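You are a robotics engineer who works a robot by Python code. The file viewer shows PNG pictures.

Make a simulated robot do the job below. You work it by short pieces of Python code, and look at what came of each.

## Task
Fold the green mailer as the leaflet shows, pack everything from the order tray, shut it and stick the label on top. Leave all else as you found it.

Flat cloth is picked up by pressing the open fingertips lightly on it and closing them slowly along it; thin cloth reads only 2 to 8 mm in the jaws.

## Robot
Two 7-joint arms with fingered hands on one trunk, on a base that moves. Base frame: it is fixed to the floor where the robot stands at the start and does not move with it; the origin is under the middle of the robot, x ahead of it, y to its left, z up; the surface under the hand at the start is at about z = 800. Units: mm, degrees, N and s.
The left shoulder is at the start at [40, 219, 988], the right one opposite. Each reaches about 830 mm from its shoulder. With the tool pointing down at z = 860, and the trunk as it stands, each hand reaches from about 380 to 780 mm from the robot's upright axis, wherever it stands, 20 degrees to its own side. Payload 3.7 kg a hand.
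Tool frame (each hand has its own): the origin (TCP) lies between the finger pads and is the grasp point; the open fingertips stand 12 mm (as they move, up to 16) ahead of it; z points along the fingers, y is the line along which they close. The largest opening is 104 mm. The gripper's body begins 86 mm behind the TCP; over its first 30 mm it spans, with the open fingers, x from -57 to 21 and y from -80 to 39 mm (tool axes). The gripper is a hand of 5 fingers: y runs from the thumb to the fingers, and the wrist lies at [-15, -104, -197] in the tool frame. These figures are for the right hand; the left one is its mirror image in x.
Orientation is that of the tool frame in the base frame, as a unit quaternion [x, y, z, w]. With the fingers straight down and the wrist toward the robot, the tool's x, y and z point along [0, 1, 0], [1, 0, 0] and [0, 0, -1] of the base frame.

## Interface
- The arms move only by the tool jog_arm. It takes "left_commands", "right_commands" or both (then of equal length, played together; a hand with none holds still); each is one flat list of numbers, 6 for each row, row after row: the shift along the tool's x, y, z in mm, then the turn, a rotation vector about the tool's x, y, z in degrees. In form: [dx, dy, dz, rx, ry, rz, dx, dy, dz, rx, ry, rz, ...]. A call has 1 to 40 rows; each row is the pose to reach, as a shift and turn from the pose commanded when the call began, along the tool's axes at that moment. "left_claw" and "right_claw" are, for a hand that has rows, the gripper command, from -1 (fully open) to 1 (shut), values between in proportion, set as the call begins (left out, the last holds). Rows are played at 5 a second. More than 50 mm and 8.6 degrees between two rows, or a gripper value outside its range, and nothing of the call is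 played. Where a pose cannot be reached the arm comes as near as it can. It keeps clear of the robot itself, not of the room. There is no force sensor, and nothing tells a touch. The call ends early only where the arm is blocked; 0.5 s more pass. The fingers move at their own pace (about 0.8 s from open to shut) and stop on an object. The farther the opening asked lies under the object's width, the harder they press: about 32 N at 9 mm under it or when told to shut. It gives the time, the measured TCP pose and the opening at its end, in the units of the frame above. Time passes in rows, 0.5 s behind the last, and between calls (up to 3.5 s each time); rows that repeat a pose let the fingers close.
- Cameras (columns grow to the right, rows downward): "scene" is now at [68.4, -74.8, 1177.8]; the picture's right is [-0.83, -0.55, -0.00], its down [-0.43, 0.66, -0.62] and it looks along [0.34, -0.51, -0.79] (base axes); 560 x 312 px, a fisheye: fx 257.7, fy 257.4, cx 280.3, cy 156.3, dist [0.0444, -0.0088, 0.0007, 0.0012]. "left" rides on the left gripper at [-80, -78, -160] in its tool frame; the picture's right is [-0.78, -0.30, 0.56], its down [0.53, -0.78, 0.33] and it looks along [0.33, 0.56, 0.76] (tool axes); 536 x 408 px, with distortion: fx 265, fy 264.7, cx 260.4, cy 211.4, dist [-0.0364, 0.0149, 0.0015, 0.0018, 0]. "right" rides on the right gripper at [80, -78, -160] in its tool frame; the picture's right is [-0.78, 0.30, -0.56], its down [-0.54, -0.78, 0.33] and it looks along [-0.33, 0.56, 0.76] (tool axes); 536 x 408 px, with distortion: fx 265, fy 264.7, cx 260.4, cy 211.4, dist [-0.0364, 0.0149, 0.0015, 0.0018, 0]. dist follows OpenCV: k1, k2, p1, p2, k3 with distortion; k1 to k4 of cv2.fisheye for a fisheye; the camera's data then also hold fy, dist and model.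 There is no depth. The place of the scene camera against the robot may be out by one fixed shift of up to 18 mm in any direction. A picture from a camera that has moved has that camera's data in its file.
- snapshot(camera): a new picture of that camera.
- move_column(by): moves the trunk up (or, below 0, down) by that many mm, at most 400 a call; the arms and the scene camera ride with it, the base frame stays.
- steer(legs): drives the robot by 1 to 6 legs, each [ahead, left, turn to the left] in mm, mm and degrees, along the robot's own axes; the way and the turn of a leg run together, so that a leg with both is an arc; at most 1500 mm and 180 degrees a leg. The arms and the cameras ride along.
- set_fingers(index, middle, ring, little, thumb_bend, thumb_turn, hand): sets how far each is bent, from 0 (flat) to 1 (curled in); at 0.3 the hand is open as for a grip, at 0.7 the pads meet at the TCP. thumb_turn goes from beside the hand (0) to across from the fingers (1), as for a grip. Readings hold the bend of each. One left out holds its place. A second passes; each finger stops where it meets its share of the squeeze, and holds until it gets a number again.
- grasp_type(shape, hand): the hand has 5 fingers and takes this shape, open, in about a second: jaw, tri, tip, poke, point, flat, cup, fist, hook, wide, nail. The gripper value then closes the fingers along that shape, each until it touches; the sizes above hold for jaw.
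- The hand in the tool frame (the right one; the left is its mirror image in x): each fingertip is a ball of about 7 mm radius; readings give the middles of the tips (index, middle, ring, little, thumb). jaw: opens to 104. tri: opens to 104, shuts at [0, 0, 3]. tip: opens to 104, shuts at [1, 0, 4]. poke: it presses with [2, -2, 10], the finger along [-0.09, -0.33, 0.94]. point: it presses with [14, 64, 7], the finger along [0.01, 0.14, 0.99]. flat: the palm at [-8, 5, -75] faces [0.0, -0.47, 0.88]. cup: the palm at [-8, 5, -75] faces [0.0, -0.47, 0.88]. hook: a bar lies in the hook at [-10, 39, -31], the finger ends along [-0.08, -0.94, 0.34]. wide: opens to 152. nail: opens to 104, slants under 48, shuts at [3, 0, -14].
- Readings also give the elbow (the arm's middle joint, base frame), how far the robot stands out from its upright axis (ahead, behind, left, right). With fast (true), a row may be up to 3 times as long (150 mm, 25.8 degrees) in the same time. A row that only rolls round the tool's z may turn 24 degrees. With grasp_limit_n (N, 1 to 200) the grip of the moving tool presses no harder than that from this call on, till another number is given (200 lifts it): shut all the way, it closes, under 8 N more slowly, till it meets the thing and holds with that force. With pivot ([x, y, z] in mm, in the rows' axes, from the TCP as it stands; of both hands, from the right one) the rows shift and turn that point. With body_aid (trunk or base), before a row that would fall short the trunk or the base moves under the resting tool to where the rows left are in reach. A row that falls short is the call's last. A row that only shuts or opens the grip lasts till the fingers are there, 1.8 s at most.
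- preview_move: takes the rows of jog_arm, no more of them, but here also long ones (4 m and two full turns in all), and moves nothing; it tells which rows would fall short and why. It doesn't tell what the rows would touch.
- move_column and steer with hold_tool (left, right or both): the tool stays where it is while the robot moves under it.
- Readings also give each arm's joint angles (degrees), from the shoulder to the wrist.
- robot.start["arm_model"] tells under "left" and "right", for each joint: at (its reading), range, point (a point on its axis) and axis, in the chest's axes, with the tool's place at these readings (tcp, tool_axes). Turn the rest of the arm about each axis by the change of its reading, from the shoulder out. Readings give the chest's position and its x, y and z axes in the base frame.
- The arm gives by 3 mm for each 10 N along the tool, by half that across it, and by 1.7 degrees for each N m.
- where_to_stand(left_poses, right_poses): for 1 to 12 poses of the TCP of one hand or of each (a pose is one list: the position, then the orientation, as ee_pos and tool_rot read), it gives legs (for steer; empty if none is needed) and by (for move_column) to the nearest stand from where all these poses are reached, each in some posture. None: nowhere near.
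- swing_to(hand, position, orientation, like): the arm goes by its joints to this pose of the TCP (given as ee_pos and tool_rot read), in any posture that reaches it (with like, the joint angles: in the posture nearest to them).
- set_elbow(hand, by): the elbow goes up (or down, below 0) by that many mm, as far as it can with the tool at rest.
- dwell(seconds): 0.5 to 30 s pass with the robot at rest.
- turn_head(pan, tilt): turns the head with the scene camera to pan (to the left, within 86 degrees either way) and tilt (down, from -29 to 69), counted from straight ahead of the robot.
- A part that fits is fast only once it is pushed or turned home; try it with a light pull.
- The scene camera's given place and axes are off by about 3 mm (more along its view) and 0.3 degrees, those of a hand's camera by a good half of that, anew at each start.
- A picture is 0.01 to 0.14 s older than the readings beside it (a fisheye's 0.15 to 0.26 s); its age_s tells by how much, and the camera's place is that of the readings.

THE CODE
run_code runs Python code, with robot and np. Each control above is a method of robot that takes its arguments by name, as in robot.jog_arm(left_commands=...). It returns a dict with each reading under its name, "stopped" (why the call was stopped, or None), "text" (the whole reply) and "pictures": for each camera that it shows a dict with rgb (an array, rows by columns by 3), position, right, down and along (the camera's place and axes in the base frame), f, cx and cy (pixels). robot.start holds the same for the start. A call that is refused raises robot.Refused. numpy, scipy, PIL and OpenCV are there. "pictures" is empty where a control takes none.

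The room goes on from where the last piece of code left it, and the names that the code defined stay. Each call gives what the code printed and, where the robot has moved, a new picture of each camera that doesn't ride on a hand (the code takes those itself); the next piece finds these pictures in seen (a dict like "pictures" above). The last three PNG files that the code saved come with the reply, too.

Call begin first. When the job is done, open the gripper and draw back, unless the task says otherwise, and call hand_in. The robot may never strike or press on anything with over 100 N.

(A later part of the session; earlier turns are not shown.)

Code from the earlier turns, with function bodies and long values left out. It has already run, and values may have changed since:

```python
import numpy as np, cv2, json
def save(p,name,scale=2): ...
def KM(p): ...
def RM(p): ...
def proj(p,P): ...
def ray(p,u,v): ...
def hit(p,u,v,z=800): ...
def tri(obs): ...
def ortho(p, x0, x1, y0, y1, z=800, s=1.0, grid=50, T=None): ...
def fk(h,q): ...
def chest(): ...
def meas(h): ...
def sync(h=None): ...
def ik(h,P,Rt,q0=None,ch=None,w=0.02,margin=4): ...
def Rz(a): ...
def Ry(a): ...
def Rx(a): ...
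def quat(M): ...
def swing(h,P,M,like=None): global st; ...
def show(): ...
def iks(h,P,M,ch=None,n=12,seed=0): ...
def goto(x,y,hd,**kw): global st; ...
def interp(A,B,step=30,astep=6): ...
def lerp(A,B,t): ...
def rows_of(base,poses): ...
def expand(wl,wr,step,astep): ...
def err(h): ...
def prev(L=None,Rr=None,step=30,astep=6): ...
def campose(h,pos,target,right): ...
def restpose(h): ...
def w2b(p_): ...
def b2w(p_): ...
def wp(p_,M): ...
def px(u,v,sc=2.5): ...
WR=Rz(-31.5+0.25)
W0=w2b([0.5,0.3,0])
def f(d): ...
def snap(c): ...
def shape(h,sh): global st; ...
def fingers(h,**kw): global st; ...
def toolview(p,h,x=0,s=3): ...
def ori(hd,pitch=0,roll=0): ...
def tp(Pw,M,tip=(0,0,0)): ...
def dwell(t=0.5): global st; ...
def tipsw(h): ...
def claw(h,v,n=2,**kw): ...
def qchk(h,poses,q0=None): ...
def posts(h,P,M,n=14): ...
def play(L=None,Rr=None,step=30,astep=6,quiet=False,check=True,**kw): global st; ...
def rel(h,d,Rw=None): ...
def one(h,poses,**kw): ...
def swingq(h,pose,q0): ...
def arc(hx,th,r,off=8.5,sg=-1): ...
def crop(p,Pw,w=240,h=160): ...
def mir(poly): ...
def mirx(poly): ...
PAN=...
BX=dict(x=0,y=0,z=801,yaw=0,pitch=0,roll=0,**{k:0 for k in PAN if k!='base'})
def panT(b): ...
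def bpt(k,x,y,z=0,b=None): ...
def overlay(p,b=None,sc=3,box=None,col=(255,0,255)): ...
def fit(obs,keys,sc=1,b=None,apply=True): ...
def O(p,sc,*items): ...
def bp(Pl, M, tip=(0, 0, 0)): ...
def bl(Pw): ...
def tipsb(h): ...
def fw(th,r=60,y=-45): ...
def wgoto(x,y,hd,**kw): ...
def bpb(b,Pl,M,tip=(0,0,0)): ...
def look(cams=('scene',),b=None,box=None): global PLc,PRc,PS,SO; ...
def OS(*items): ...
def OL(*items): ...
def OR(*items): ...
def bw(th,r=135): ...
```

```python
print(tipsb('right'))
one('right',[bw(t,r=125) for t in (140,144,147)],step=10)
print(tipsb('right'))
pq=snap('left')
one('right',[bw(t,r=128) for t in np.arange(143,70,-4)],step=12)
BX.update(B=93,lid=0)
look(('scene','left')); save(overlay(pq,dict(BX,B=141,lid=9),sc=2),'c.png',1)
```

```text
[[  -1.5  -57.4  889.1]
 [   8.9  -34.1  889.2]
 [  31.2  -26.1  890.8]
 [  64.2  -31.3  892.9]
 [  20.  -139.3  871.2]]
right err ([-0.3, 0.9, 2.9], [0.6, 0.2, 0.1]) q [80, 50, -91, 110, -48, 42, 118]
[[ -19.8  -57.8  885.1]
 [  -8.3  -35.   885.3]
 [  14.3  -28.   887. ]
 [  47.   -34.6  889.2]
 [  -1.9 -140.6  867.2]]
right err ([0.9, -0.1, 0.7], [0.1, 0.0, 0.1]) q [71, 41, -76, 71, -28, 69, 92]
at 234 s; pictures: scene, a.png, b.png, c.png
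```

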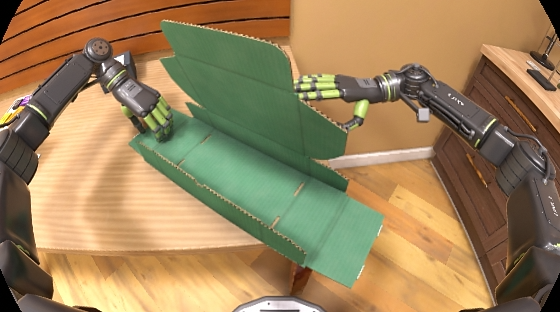

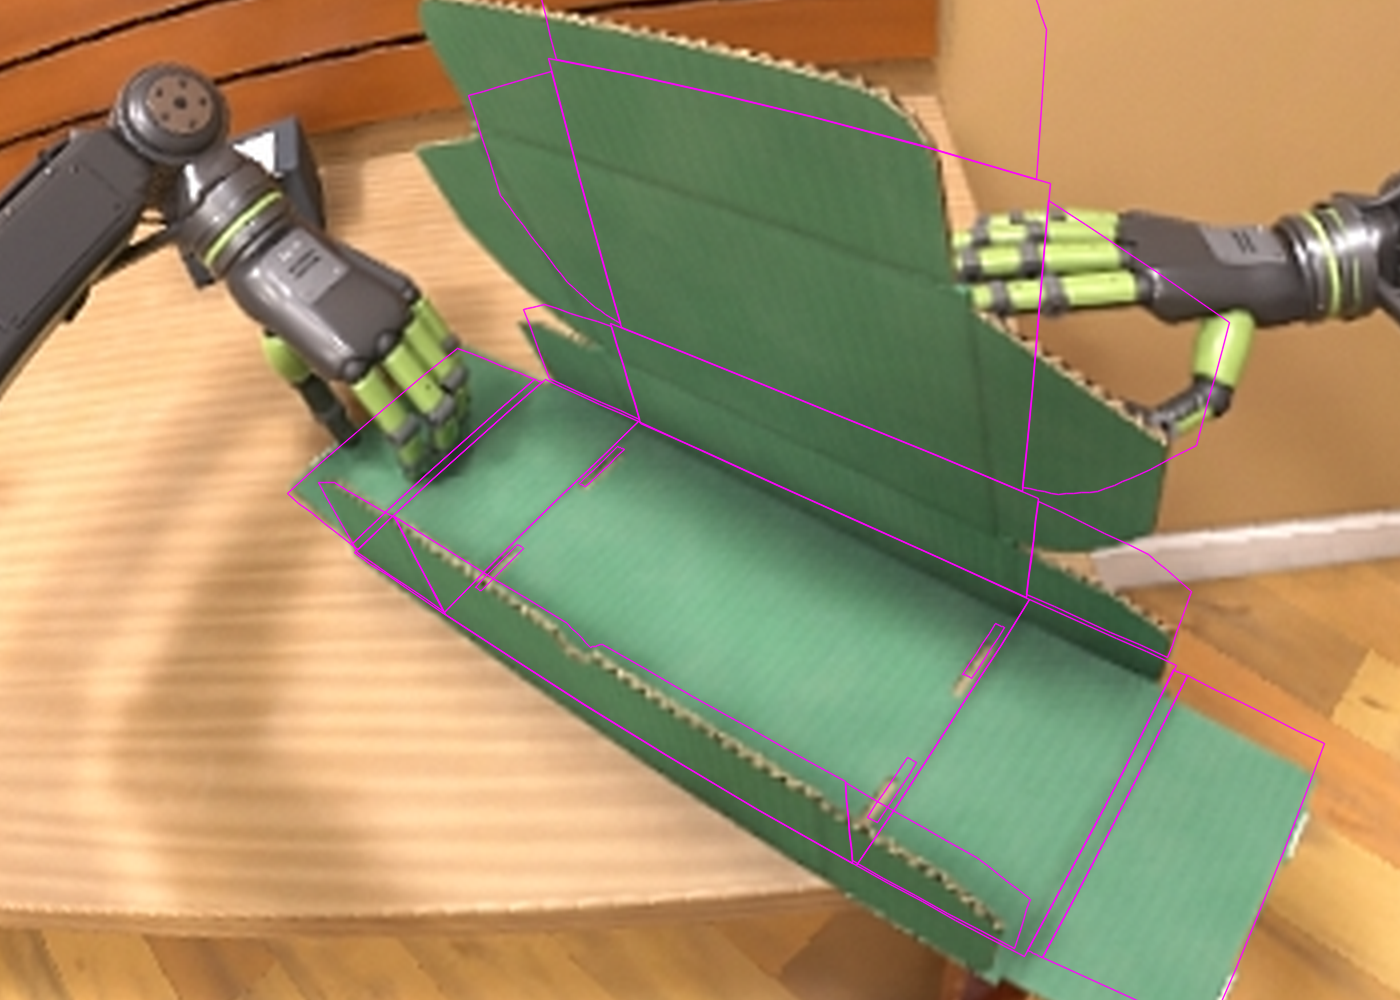

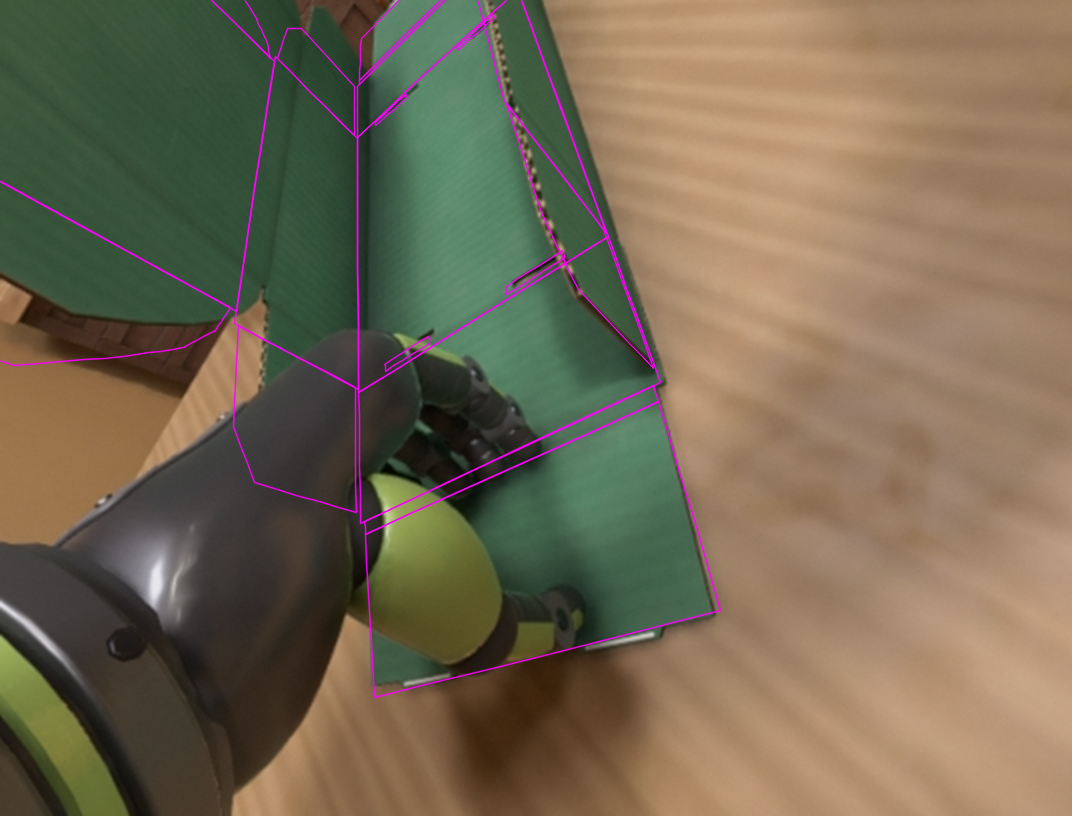

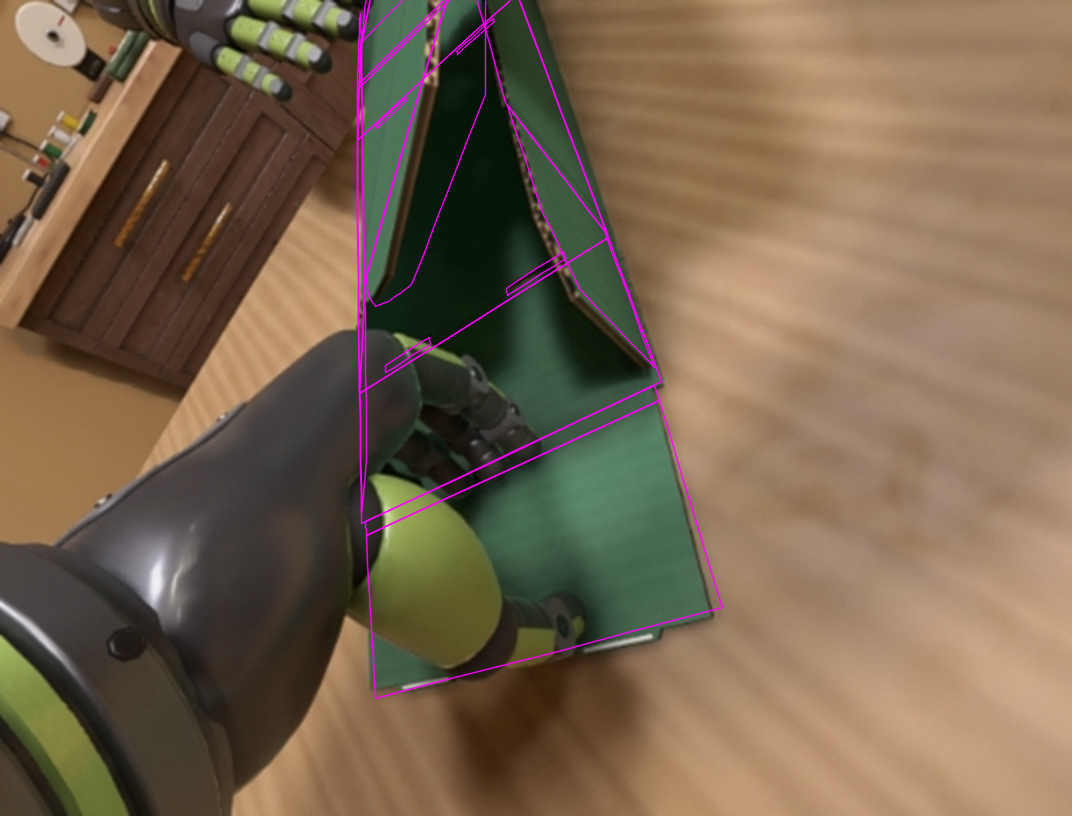

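```python
BX.update(B=105,lid=2)
fit(OS(('base',(43,122.5),(601,470)),('base',(43,-122.5),(975,670)),('base',(-43,-122.5),(878,800)),('IR',(76,-289),(1318,777)),('DL',(289,187),(418,148)),('DR',(289,-187),(1168,440)),('BR',(142,-203),(1175,635)),('BL',(142,203),(519,324)),('F',(-149,0),(578,660)),('lid',(320,118),(475,135)),('lid',(320,-118),(972,288)))+OL(('IL',(-76,289),(714,613)),('IL',(76,289),(375,686)),('B',(160,126),(264,288))),['x','y','yaw','B','lid','F'])
```

```text
{'x': 20.2, 'y': -118.4, 'yaw': -32.7, 'B': 105.3, 'lid': -1.0, 'F': 91.2} res 4.8
at 234 s; pictures: none, as the robot has not moved
```

```python
play([rel('left',[0,0,40]),rel('left',[-120,60,140])],[rel('right',[0,-120,30]),rel('right',[-150,-200,60])])
shape('right','jaw')
wgoto(-480,-120,0)
st=robot.move_column(by=60); sync()
G=[-81,-50,852]
BT=dict(BX,x=-5,y=-72,yaw=18)
qchk('left',[bp([G[0],G[1],925],ori(0)),bp(G,ori(0)),bpb(BT,G,ori(0))])
look(('scene',))
```

```text
left err ([-0.1, -2.5, 0.5], [0.1, -0.2, -0.0]) q [89, 70, -68, 85, 127, -110, -82]
right err ([-0.3, 0.5, 1.5], [-0.1, 0.1, 0.1]) q [66, 81, -70, 93, -18, 85, 88]
base [-206.2, -187.3, -31.5] None
W [-484. -122.    0.] -0.2
left [ -75. -117.  925.] [ 65.  24. -58. 123.  50. -97.  48.] 0.0
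left [ -75. -117.  852.] [ 57.  27. -64. 123.  40. -89.  47.] 0.0
left [ -67. -145.  852.] [  77.    9.  -87.  111.   44. -111.  111.] 0.0
at 241 s; pictures: scene, a.png
```

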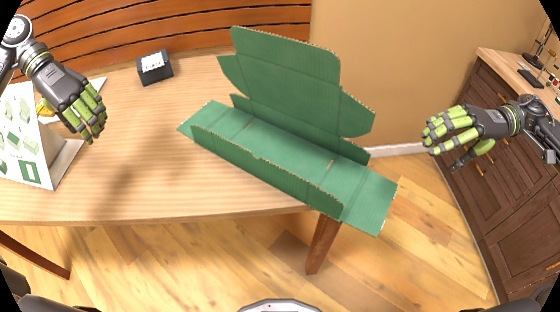

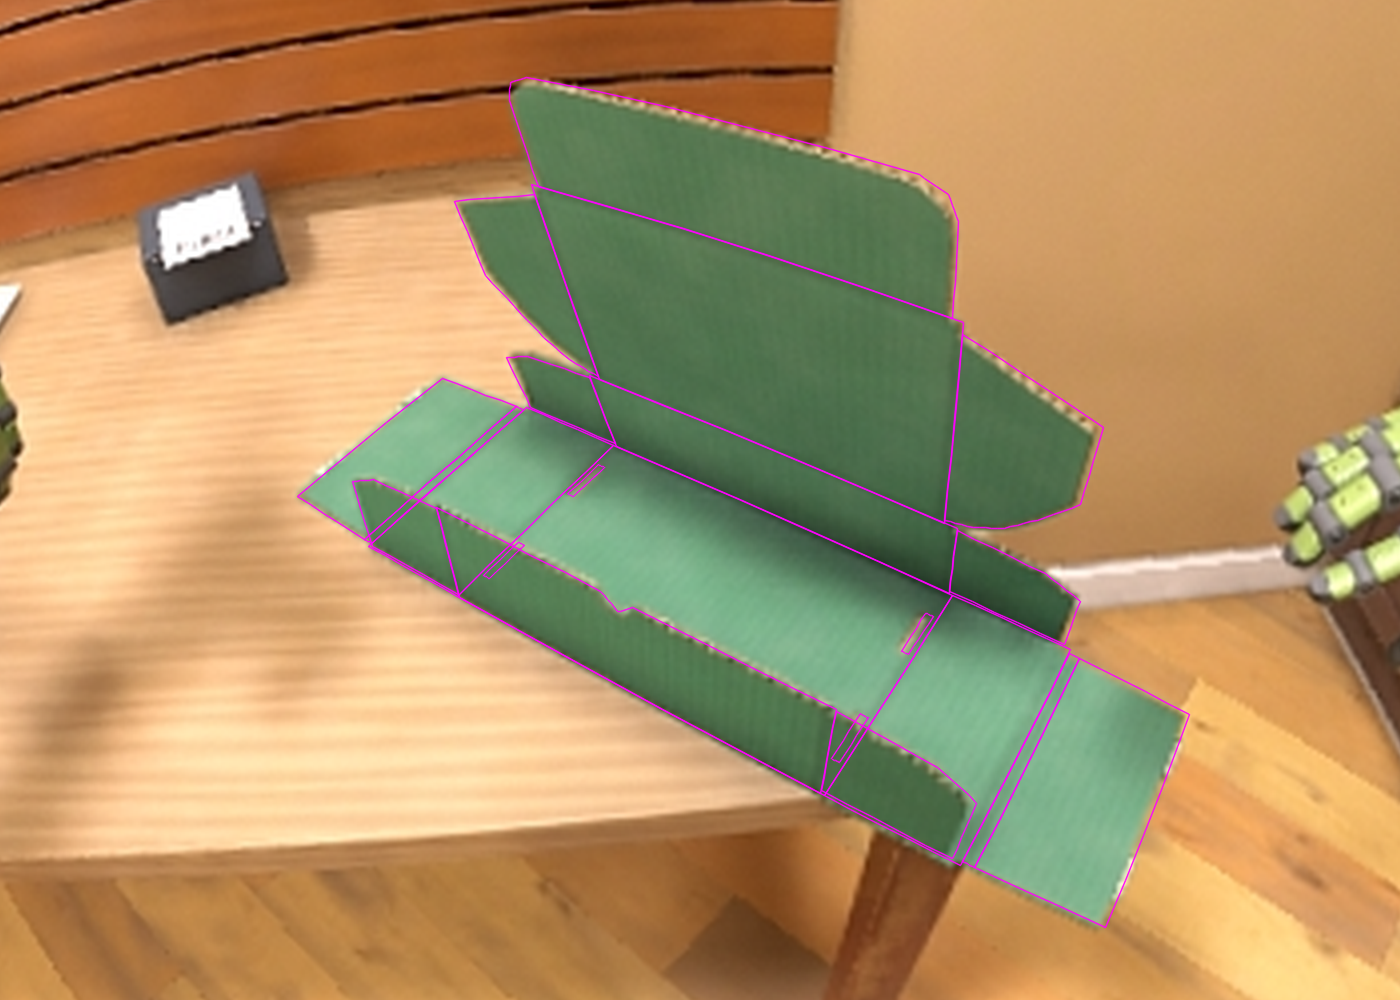

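```python
one('left',[bp([-110,-20,950],ori(-15)),bp([G[0],G[1],925],ori(0))],left_claw=0)
one('left',[bp(G,ori(0))],step=15)
claw('left',1,n=5,grasp_limit_n=200)
one('left',[tp([-81,-129,854],ori(-10)),tp([-81,-129,854],ori(14))],step=10,astep=3)
BX.update(x=-5,y=-72,yaw=5)
look(('scene','left'))
```

```text
left err ([2.1, 0.2, 3.0], [-0.2, -0.3, 0.1]) q [91, 32, -85, 124, 61, -76, 63]
left err ([2.5, -0.2, 1.5], [-0.2, -0.2, 0.1]) q [84, 32, -92, 124, 49, -71, 65]
left err ([1.2, 1.1, 1.7], [-0.2, -0.1, 0.0]) q [85, 14, -93, 118, 50, -105, 115]
at 253 s; pictures: scene, a.png, b.png
```

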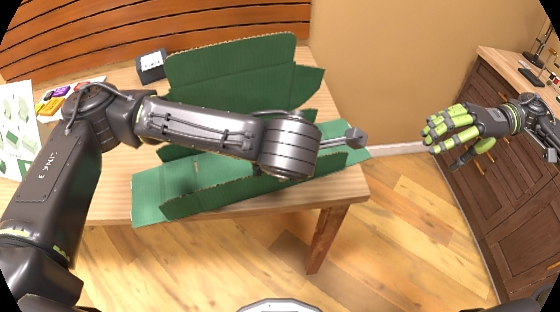

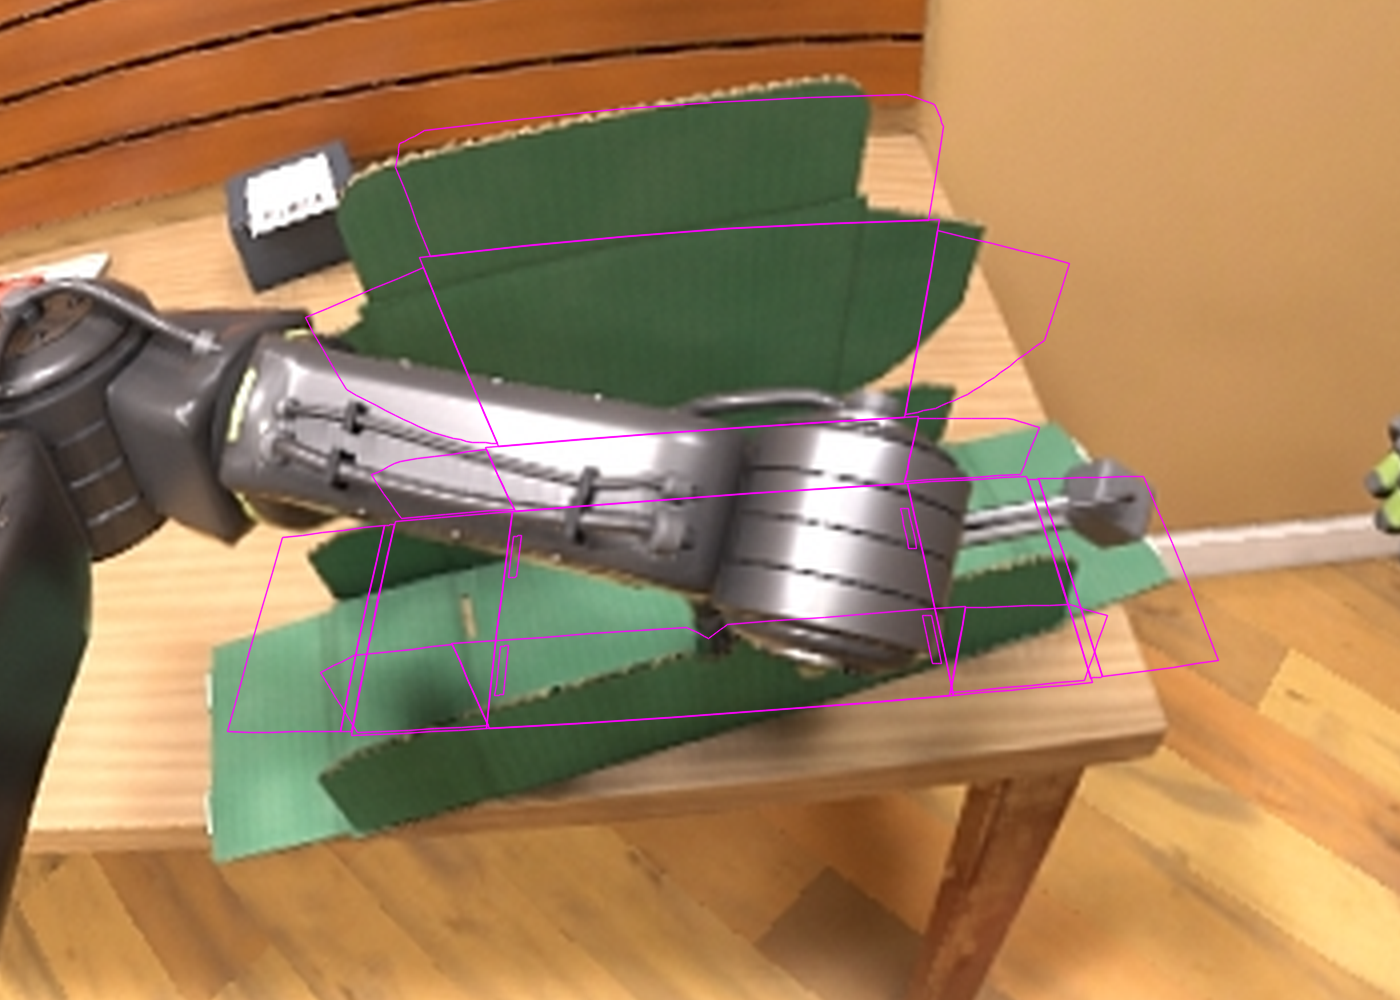

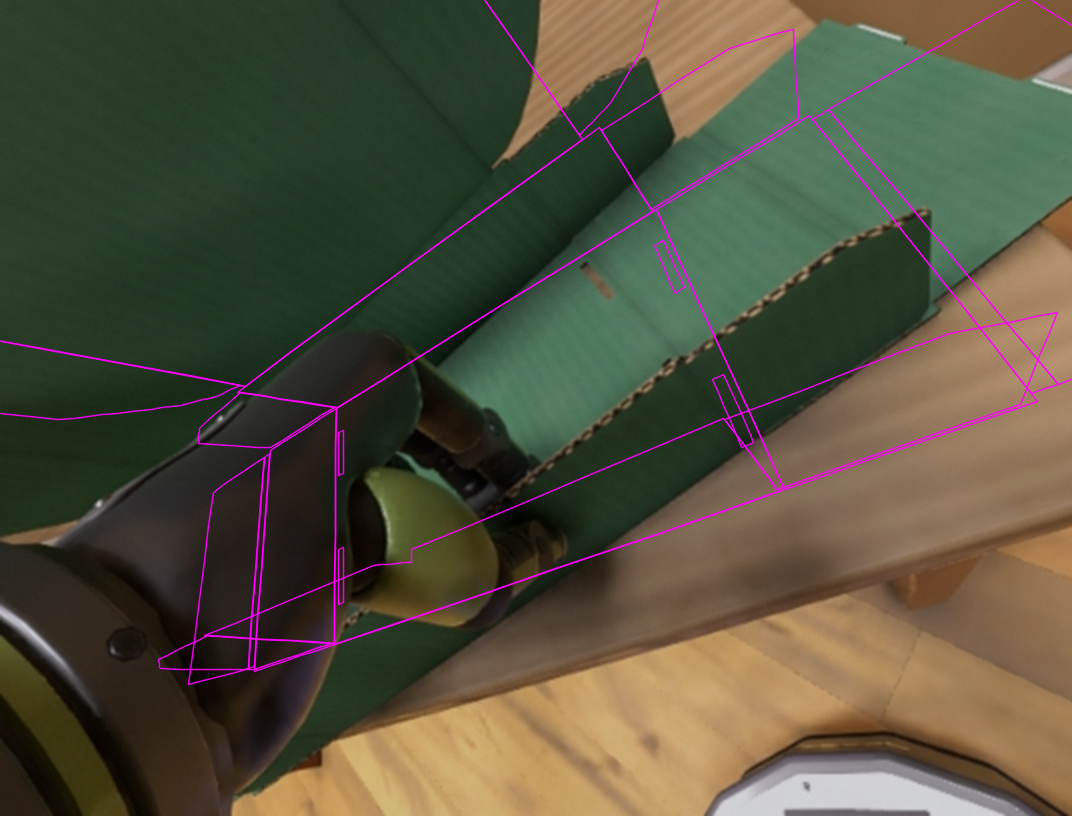

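```python
one('left',[tp([-65,-140,854],ori(-4))],step=10,astep=3)
claw('left',0,n=3)
one('left',[rel('left',[0,0,75]),tp([-120,60,960],ori(-40)),tp([-80,230,960],ori(-60))])
BX.update(x=11,y=-83,yaw=5)
look(('scene','left'))
```

```text
left err ([3.7, 0.8, 1.3], [0.0, 0.0, 0.3]) q [86, 18, -94, 118, 47, -91, 97]
left err ([0.9, 1.4, 0.5], [-0.2, 0.0, 0.2]) q [85, 85, -73, 105, 117, -74, -40]
at 260 s; pictures: scene, a.png, b.png
```

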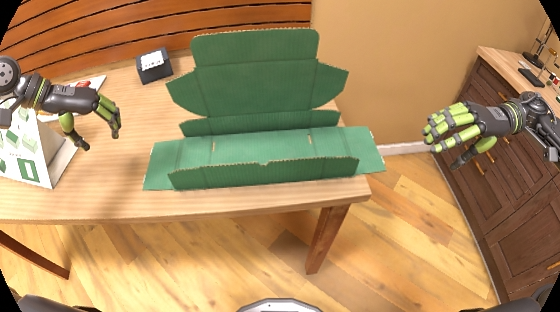

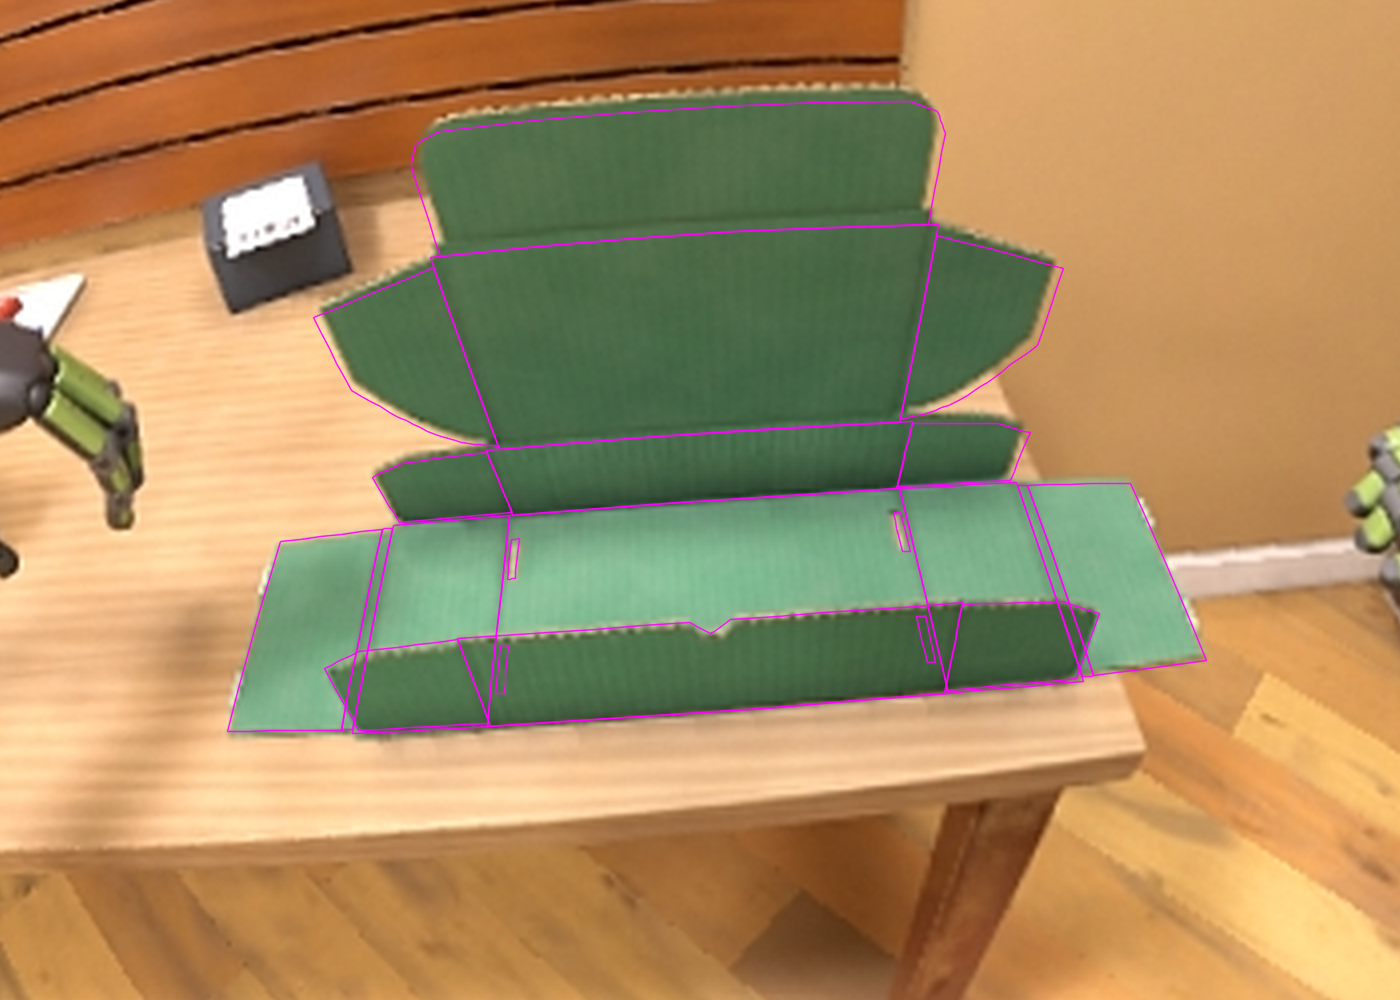

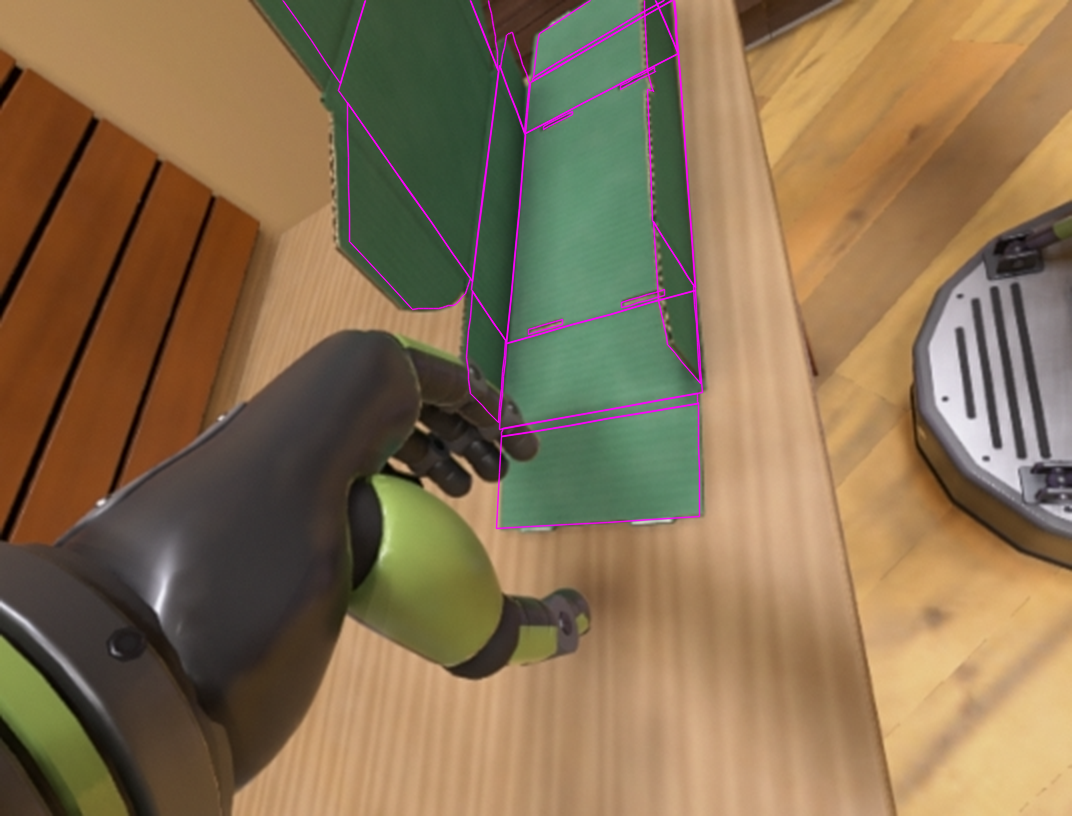

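```python
BX.update(B=102,lid=-1,F=91,x=12)
MCP=np.array([[8,27,-80],[-11,27,-81],[-29,22,-80],[-45,12,-80.]]); FLEN=[88,99,93,77]
def chain(a,b,L,bulge,n=9):
    d=b-a; c_=np.linalg.norm(d); u=d/c_; nb=bulge-u*bulge.dot(u); nb/=np.linalg.norm(nb)+1e-9
    ph=np.linspace(1e-3,2.6,300); ph=ph[np.argmin(abs(np.sin(ph)/ph-min(c_/L,1)))]; r_=L/(2*ph) if c_<L else c_/(2*ph)
    t=np.linspace(-ph,ph,n); return (a+b)/2+np.outer(r_*np.sin(t),u)+np.outer(r_*(np.cos(t)-np.cos(ph)),nb)
def spheres(h,tips=None):
    tips=np.array(st[h+'_fingertips'] if tips is None else tips,float).copy()
    if h=='left': tips[:,0]*=-1
    S=[]
    for i,nm in enumerate(['index','middle','ring','little']):
        d=tips[i]-MCP[i]; bl_=np.array([0,d[2],-d[1]])
        ch=chain(MCP[i],tips[i],FLEN[i],bl_); S+=[(p_,7 if j==8 else 8,nm+('T' if j==8 else '')) for j,p_ in enumerate(ch)]
    ch=chain(np.array([2,-28,-93.]),tips[4],103,np.array([0.3,-1,-0.3])); S+=[(p_,[14,15,14,11,9,9,8,8,7][j],'thumb'+('T' if j==8 else '')) for j,p_ in enumerate(ch)]
    for x in(8,-10,-28,-44):
        for y,z,r_ in((22,-83,12),(0,-90,14),(-22,-103,17),(-45,-112,20)): S.append((np.array([np.clip(x,-58+r_,24-r_),y,z]),r_,'palm'))
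    S+=[(np.array([-15,-62,-138.]),33,'flange'),(np.array([-15,-80,-165.]),33,'flange'),(np.array([-15,-104,-197.]),48,'wrist'),(np.array([84,-86,-172.]),22,'cam'),(np.array([45,-80,-165.]),12,'cam')]
    P=np.array([x[0] for x in S]); 
    if h=='left': P[:,0]*=-1
    return P,np.array([x[1] for x in S],float),[x[2] for x in S]
def polydist(Q,poly):
    poly=np.array(poly,float); A=poly;B=np.roll(poly,-1,0); d=B-A
    t=np.clip(((Q[:,None,:2]-A)*d).sum(-1)/(d*d).sum(-1),0,1); e=np.linalg.norm(Q[:,None,:2]-(A+t[...,None]*d),axis=-1).min(1)
    ins=np.array([cv2.pointPolygonTest(poly.astype(np.float32),(float(q[0]),float(q[1])),False)>0 for q in Q])
    return np.hypot(np.where(ins,0,e),Q[:,2])
def handw(h,pose,tips=None):
    P,r_,nm=spheres(h,tips); return (P@pose[1].T+pose[0]-W0)@WR,r_,nm
def clear(h,pose,b=None,tips=None,lim=8):
    Q,r_,nm=handw(h,pose,tips); out={}
    for k,(M,t) in panT(b or BX).items():
        d=polydist((Q-t)@M,PAN[k][3])-r_-1.5
        for i in np.where(d<lim)[0]:
            key=(k,nm[i]); out[key]=min(out.get(key,99),d[i])
    on=(Q[:,0]>-136-Q[:,1]*0.123-r_)&(Q[:,1]>-316+Q[:,0]*0.123-r_)
    d=np.where(on,np.where(Q[:,2]+r_>765,Q[:,2]-r_-800,99),99)
    for i in np.where(d<lim-3)[0]: out[('table',nm[i])]=min(out.get(('table',nm[i]),99),d[i])
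    return ' '.join('%s/%s:%.0f'%(*k,v) for k,v in sorted(out.items(),key=lambda x:x[1]))
def hh(pl_,pr_,tl=None,tr=None):
    A,ra,na=handw('left',pl_,tl);B,rb,nb=handw('right',pr_,tr); D=np.linalg.norm(A[:,None]-B[None],axis=-1)-ra[:,None]-rb[None]
    i,j=np.unravel_index(D.argmin(),D.shape); return round(D[i,j]),na[i],nb[j]
shape('right','point'); dwell(1); print(st['right_fingertips'])
TP={'right':np.array(st['right_fingertips'][0])}
def earpose(h,k,a,r=58,z=838,pitch=35,hd=None):
    sx=-1 if k[0]=='F' else 1; sy=1 if k[1]=='L' else -1; t=np.radians(a)
    d=np.array([-sx*np.sin(t),sy*np.cos(t)]); n=np.array([-sx*np.cos(t),-sy*np.sin(t)])
    lean=np.tan(np.radians(BX[k[0]]-90))*(z-803)*(1 if a<10 else 0.3)
    xy=np.array([sx*(82-lean),sy*126])+r*d-8.5*n
    if hd is None: hd=np.interp(a,[0,140],[50,95]) if k[0]=='F' else np.interp(a,[0,60,140],[115,100,55])
    return bp([*xy,z],ori(-sy*hd,pitch),TP[h])
HOLD=bp([-18,35,809],ori(-60))
print('hold',clear('left',HOLD,tips=[[-6,56,3],[11,56,4],[27,57,0],[42,54,-17],[0,-56,2]]))
for k in('FR','BR'):
    for a in(-15,0,30,60,90,120,140):
        P=earpose('right',k,a); print(k,a,clear('right',P,dict(BX,**{k:max(a,0),'FR':max(a,0) if k=='FR' else 95})),hh(HOLD,P))
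qchk('right',[earpose('right',k,a) for k in('FR','BR') for a in(-15,60,140)])
```

```text
[[12.9, 58.4, 3.6], [-10.7, -6.8, -57.4], [-24.6, -10.7, -61.8], [-37.0, -10.6, -67.0], [17.4, 31.0, -26.7]]
hold base/middleT:-4 base/indexT:-3 base/thumbT:-2 table/middleT:-2 table/indexT:-1 base/ringT:-0 table/thumbT:-0 table/ringT:2 base/index:6 base/middle:6
FR -15  (188, 'index', 'indexT')
FR 0 FR/indexT:0 FR/index:5 (185, 'index', 'indexT')
FR 30 FR/indexT:0 FR/index:7 (170, 'index', 'indexT')
FR 60 FR/indexT:0 (147, 'index', 'indexT')
FR 90 FR/indexT:0 (117, 'index', 'indexT')
FR 120 FR/indexT:-0 FR/index:7 (88, 'index', 'indexT')
FR 140 FR/indexT:-0 FR/index:5 (75, 'index', 'indexT')
BR -15  (178, 'middle', 'indexT')
BR 0 BR/indexT:0 BR/index:5 (177, 'middle', 'indexT')
BR 30 BR/indexT:5 (166, 'middle', 'indexT')
BR 60 BR/indexT:3 (144, 'middle', 'indexT')
BR 90 BR/indexT:0 (116, 'middle', 'indexT')
BR 120 BR/indexT:-3 BR/index:4 (86, 'middle', 'indexT')
BR 140 BR/indexT:-5 FR/thumb:-3 BR/index:2 FR/thumbT:6 (70, 'middle', 'indexT')
right [ -95. -320.  807.] [ 34.  82. -69. 119.   4.  14.  57.] 0.1
right [ -11. -299.  807.] [ 60.  62. -83.  90. -20.  43.  81.] 0.0
right [   3. -220.  807.] [ 68.  39. -87.  66. -24.  69.  79.] 0.0
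right [ 161. -290.  807.] [ 77.  14. -85.   8. -35.  97.  59.] 87.3
right [  85. -287.  807.] [ 73.  16. -83.   8. -30. 103.  66.] 16.1
right [  42. -216.  807.] [ 65.  12. -71.   6. -25.  90.  78.] 104.5
at 263 s; pictures: scene
```

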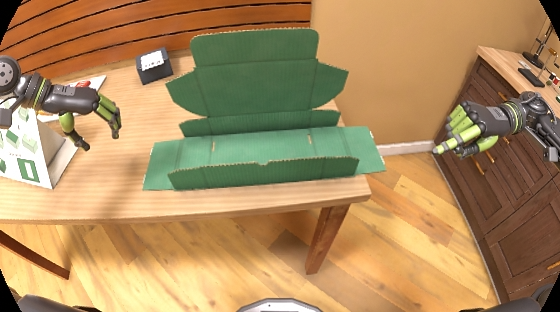

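```python
wgoto(-440,-100,0)
st=robot.move_column(by=-40); sync()
one('left',[bp([-30,60,950],ori(-60)),bp([-18,35,900],ori(-60))],left_claw=-0.8)
one('left',[HOLD],step=12); print(tipsb('left'))
P0=earpose('right','FR',-18)
one('right',[bp([-120,-330,920],ori(50,35),TP['right']),P0])
one('right',[earpose('right','FR',a) for a in range(-10,141,6)],step=10)
pq=snap('left'); print(tipsb('right'))
one('right',[earpose('right','FR',a) for a in range(134,49,-8)],step=12)
BX['FR']=95
look(('scene','left')); save(overlay(pq,dict(BX,FR=140),sc=2),'c.png',1)
```

```text
base [-156.1, -191.8, -31.3] None
W [-439. -100.    0.] -0.1
left err ([0.2, -0.8, -2.0], [-0.1, 0.1, 0.0]) q [88, 43, -80, 117, 80, -64, 22]
left err ([0.4, -1.8, 4.0], [-1.1, -0.2, -0.1]) q [80, 43, -86, 117, 68, -55, 23]
[[  4.5 -16.4 810.1]
 [ 19.7  -7.1 810.9]
 [ 35.1   0.  814.3]
 [ 46.5   8.4 830.9]
 [-44.3  81.2 808.5]]
right err ([1.6, -1.7, -0.4], [0.0, -0.2, 0.1]) q [60, 95, -94, 129, 9, 18, 53]
right err ([2.0, -3.5, -2.5], [0.4, 0.1, 0.0]) q [76, 50, -95, 82, -19, 63, 80]
[[ -35.9  -88.5  841.1]
 [  -3.2 -175.5  847.8]
 [  11.1 -180.1  849.1]
 [  23.7 -181.9  853.3]
 [ -35.5 -129.6  844.8]]
right err ([0.9, 0.6, -1.0], [0.3, 0.0, 0.1]) q [70, 75, -93, 104, -14, 39, 80]
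at 283 s; pictures: scene, a.png, b.png, c.png
```

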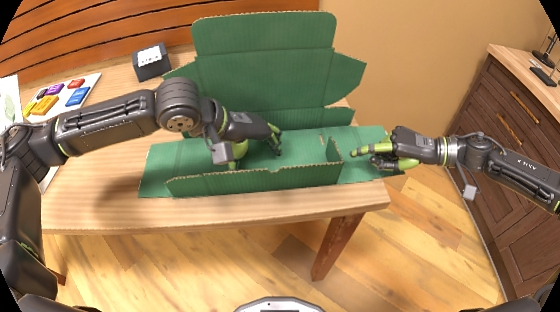

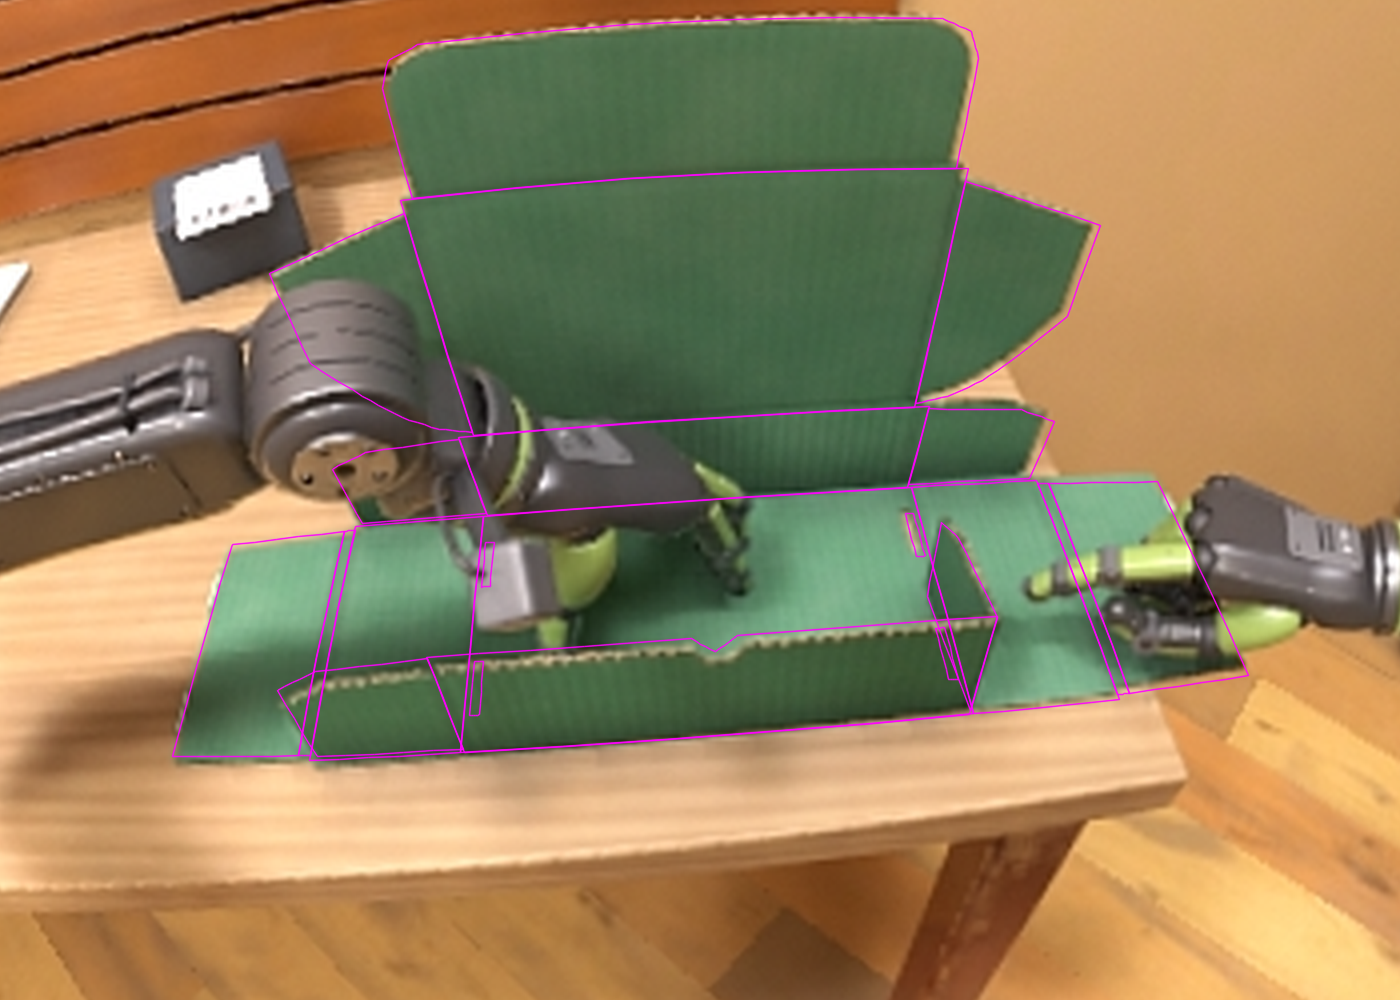

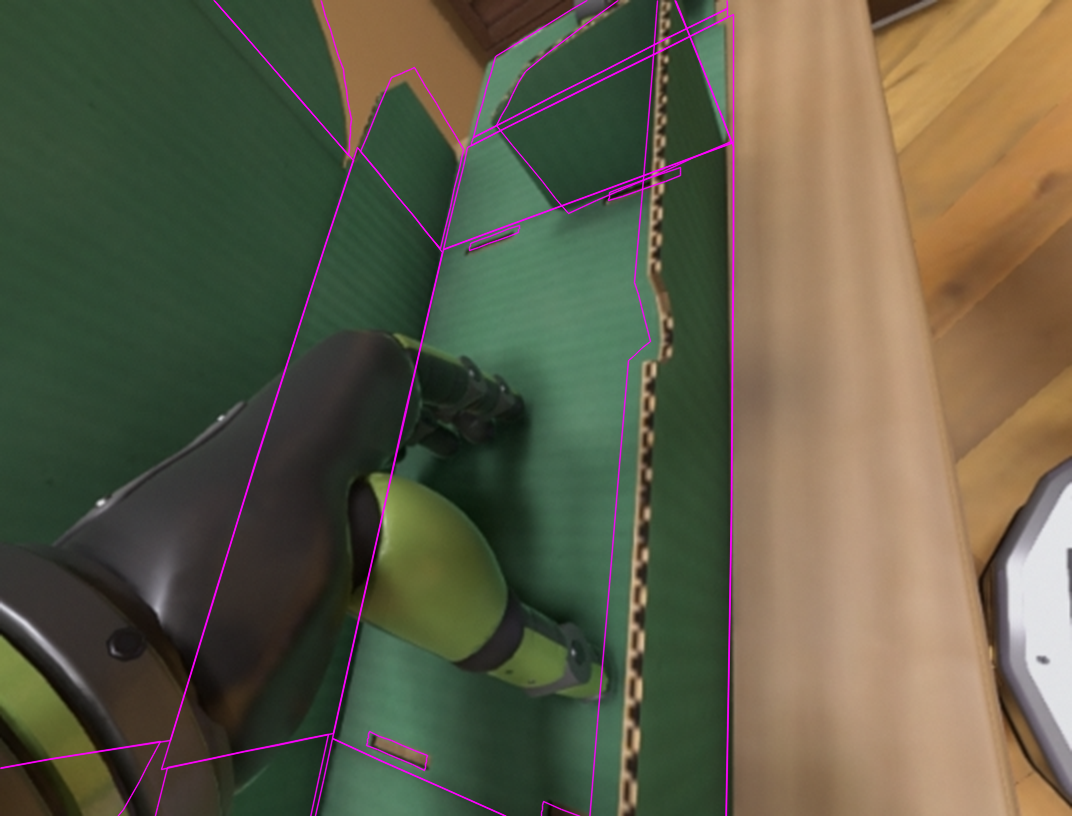

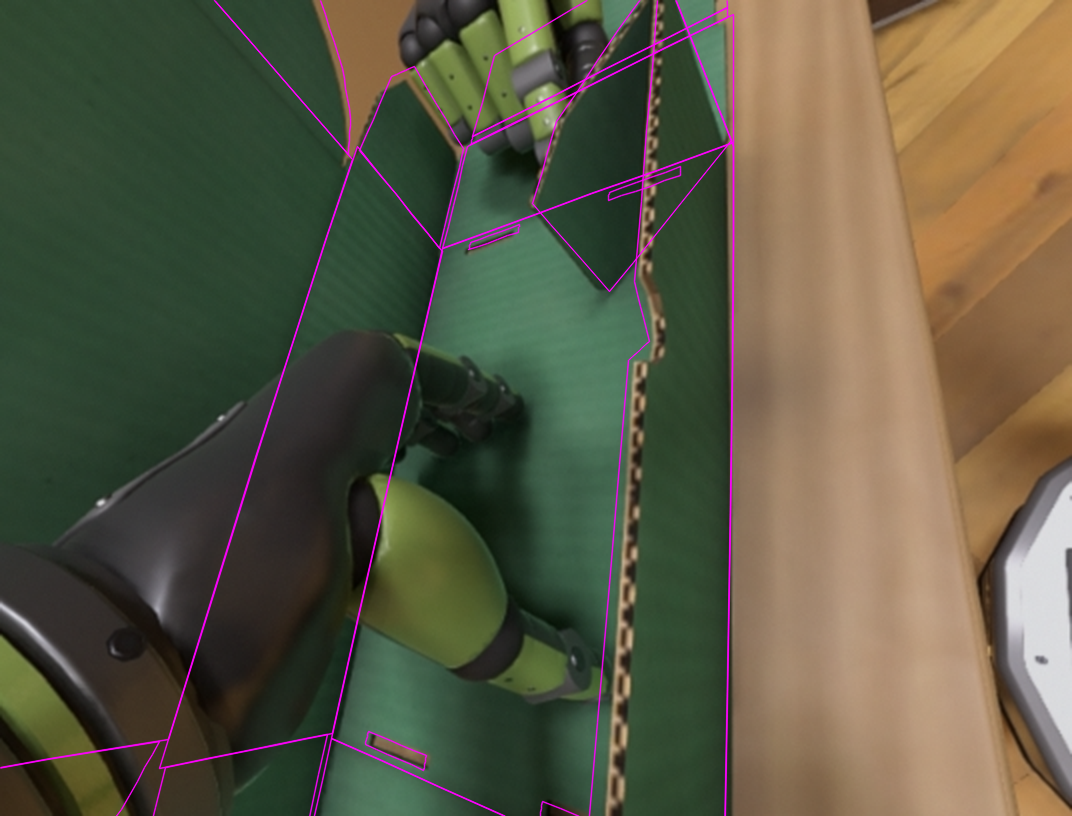

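```python
one('right',[earpose('right','FR',a) for a in range(60,149,8)],step=12)
one('right',[earpose('right','FR',a) for a in range(140,69,-10)],step=15)
BX.update(FR=100,F=89,B=101)
def brp(h,k,a): return earpose(h,k,a,r=58,hd=np.interp(a,[0,60,100,148],[100,95,80,64]))
for a in(-18,0,30,60,90,120,147):
    P=brp('right','BR',a); print(a,clear('right',P,dict(BX,BR=max(a,0),B=101 if a<10 else 92)))
qchk('right',[brp('right','BR',a) for a in(-18,30,60,147)])
```

```text
right err ([1.1, -1.3, 0.3], [0.6, 0.1, -0.1]) q [75, 51, -94, 85, -20, 62, 81]
right err ([-0.3, -1.1, -1.2], [-0.0, -0.1, 0.0]) q [72, 69, -94, 98, -16, 44, 80]
-18 
0 BR/indexT:0 BR/index:2
30 BR/indexT:-2 BR/index:3
60 BR/indexT:-2 BR/index:6
90 BR/indexT:-2 BR/index:7
120 BR/indexT:-1 BR/index:7
147 BR/indexT:-0 BR/index:6
right [ 154. -297.  807.] [ 78.  19. -93.   8. -20. 103.  67.] 30.6
right [ 109. -304.  807.] [ 76.  20. -93.   8. -19. 109.  68.] 0.9
right [  81. -289.  807.] [ 76.  39. -93.  47. -18.  87.  75.] 0.0
right [  55. -212.  807.] [ 75.  57. -96.  97. -16.  26.  87.] 0.0
at 289 s; pictures: scene
```

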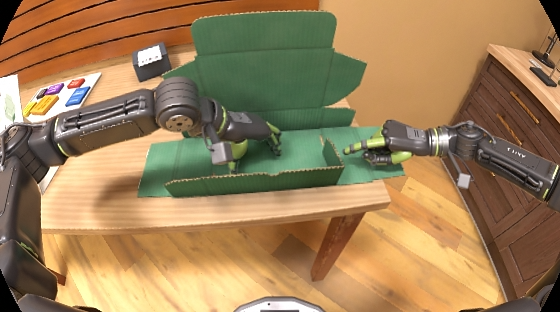

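```python
play([rel('left',[0,0,20])],[rel('right',[0,-60,20])],quiet=True)
wgoto(-378,-125,0,hold_tool='both')
qchk('right',[brp('right','BR',a) for a in(-18,30,60,147)])
one('left',[HOLD],step=10)
h_=ori(95,35)
one('right',[bp([0,-245,850],h_,TP['right']),bp([105,-240,845],h_,TP['right']),brp('right','BR',-20)],step=15)
look(('scene','right'))
```

```text
base [-121.5, -246.8, -31.4] None
W [-381. -129.    0.] -0.1
right [ 154. -297.  807.] [ 77.  30. -94.  35. -18.  95.  72.] 0.1
right [ 109. -304.  807.] [ 76.  45. -94.  60. -18.  82.  75.] 0.0
right [  81. -289.  807.] [ 76.  51. -94.  74. -18.  72.  77.] 0.0
right [  55. -212.  807.] [  76.   62. -100.  113.  -17.   15.   87.] 0.0
left err ([0.2, 0.8, 4.3], [-0.8, -0.1, 0.0]) q [78, 52, -85, 132, 63, -57, 29]
right err ([1.3, -0.5, 0.4], [-0.1, 0.1, -0.0]) q [76, 30, -89, 34, -22, 96, 74]
at 298 s; pictures: scene, a.png, b.png
```

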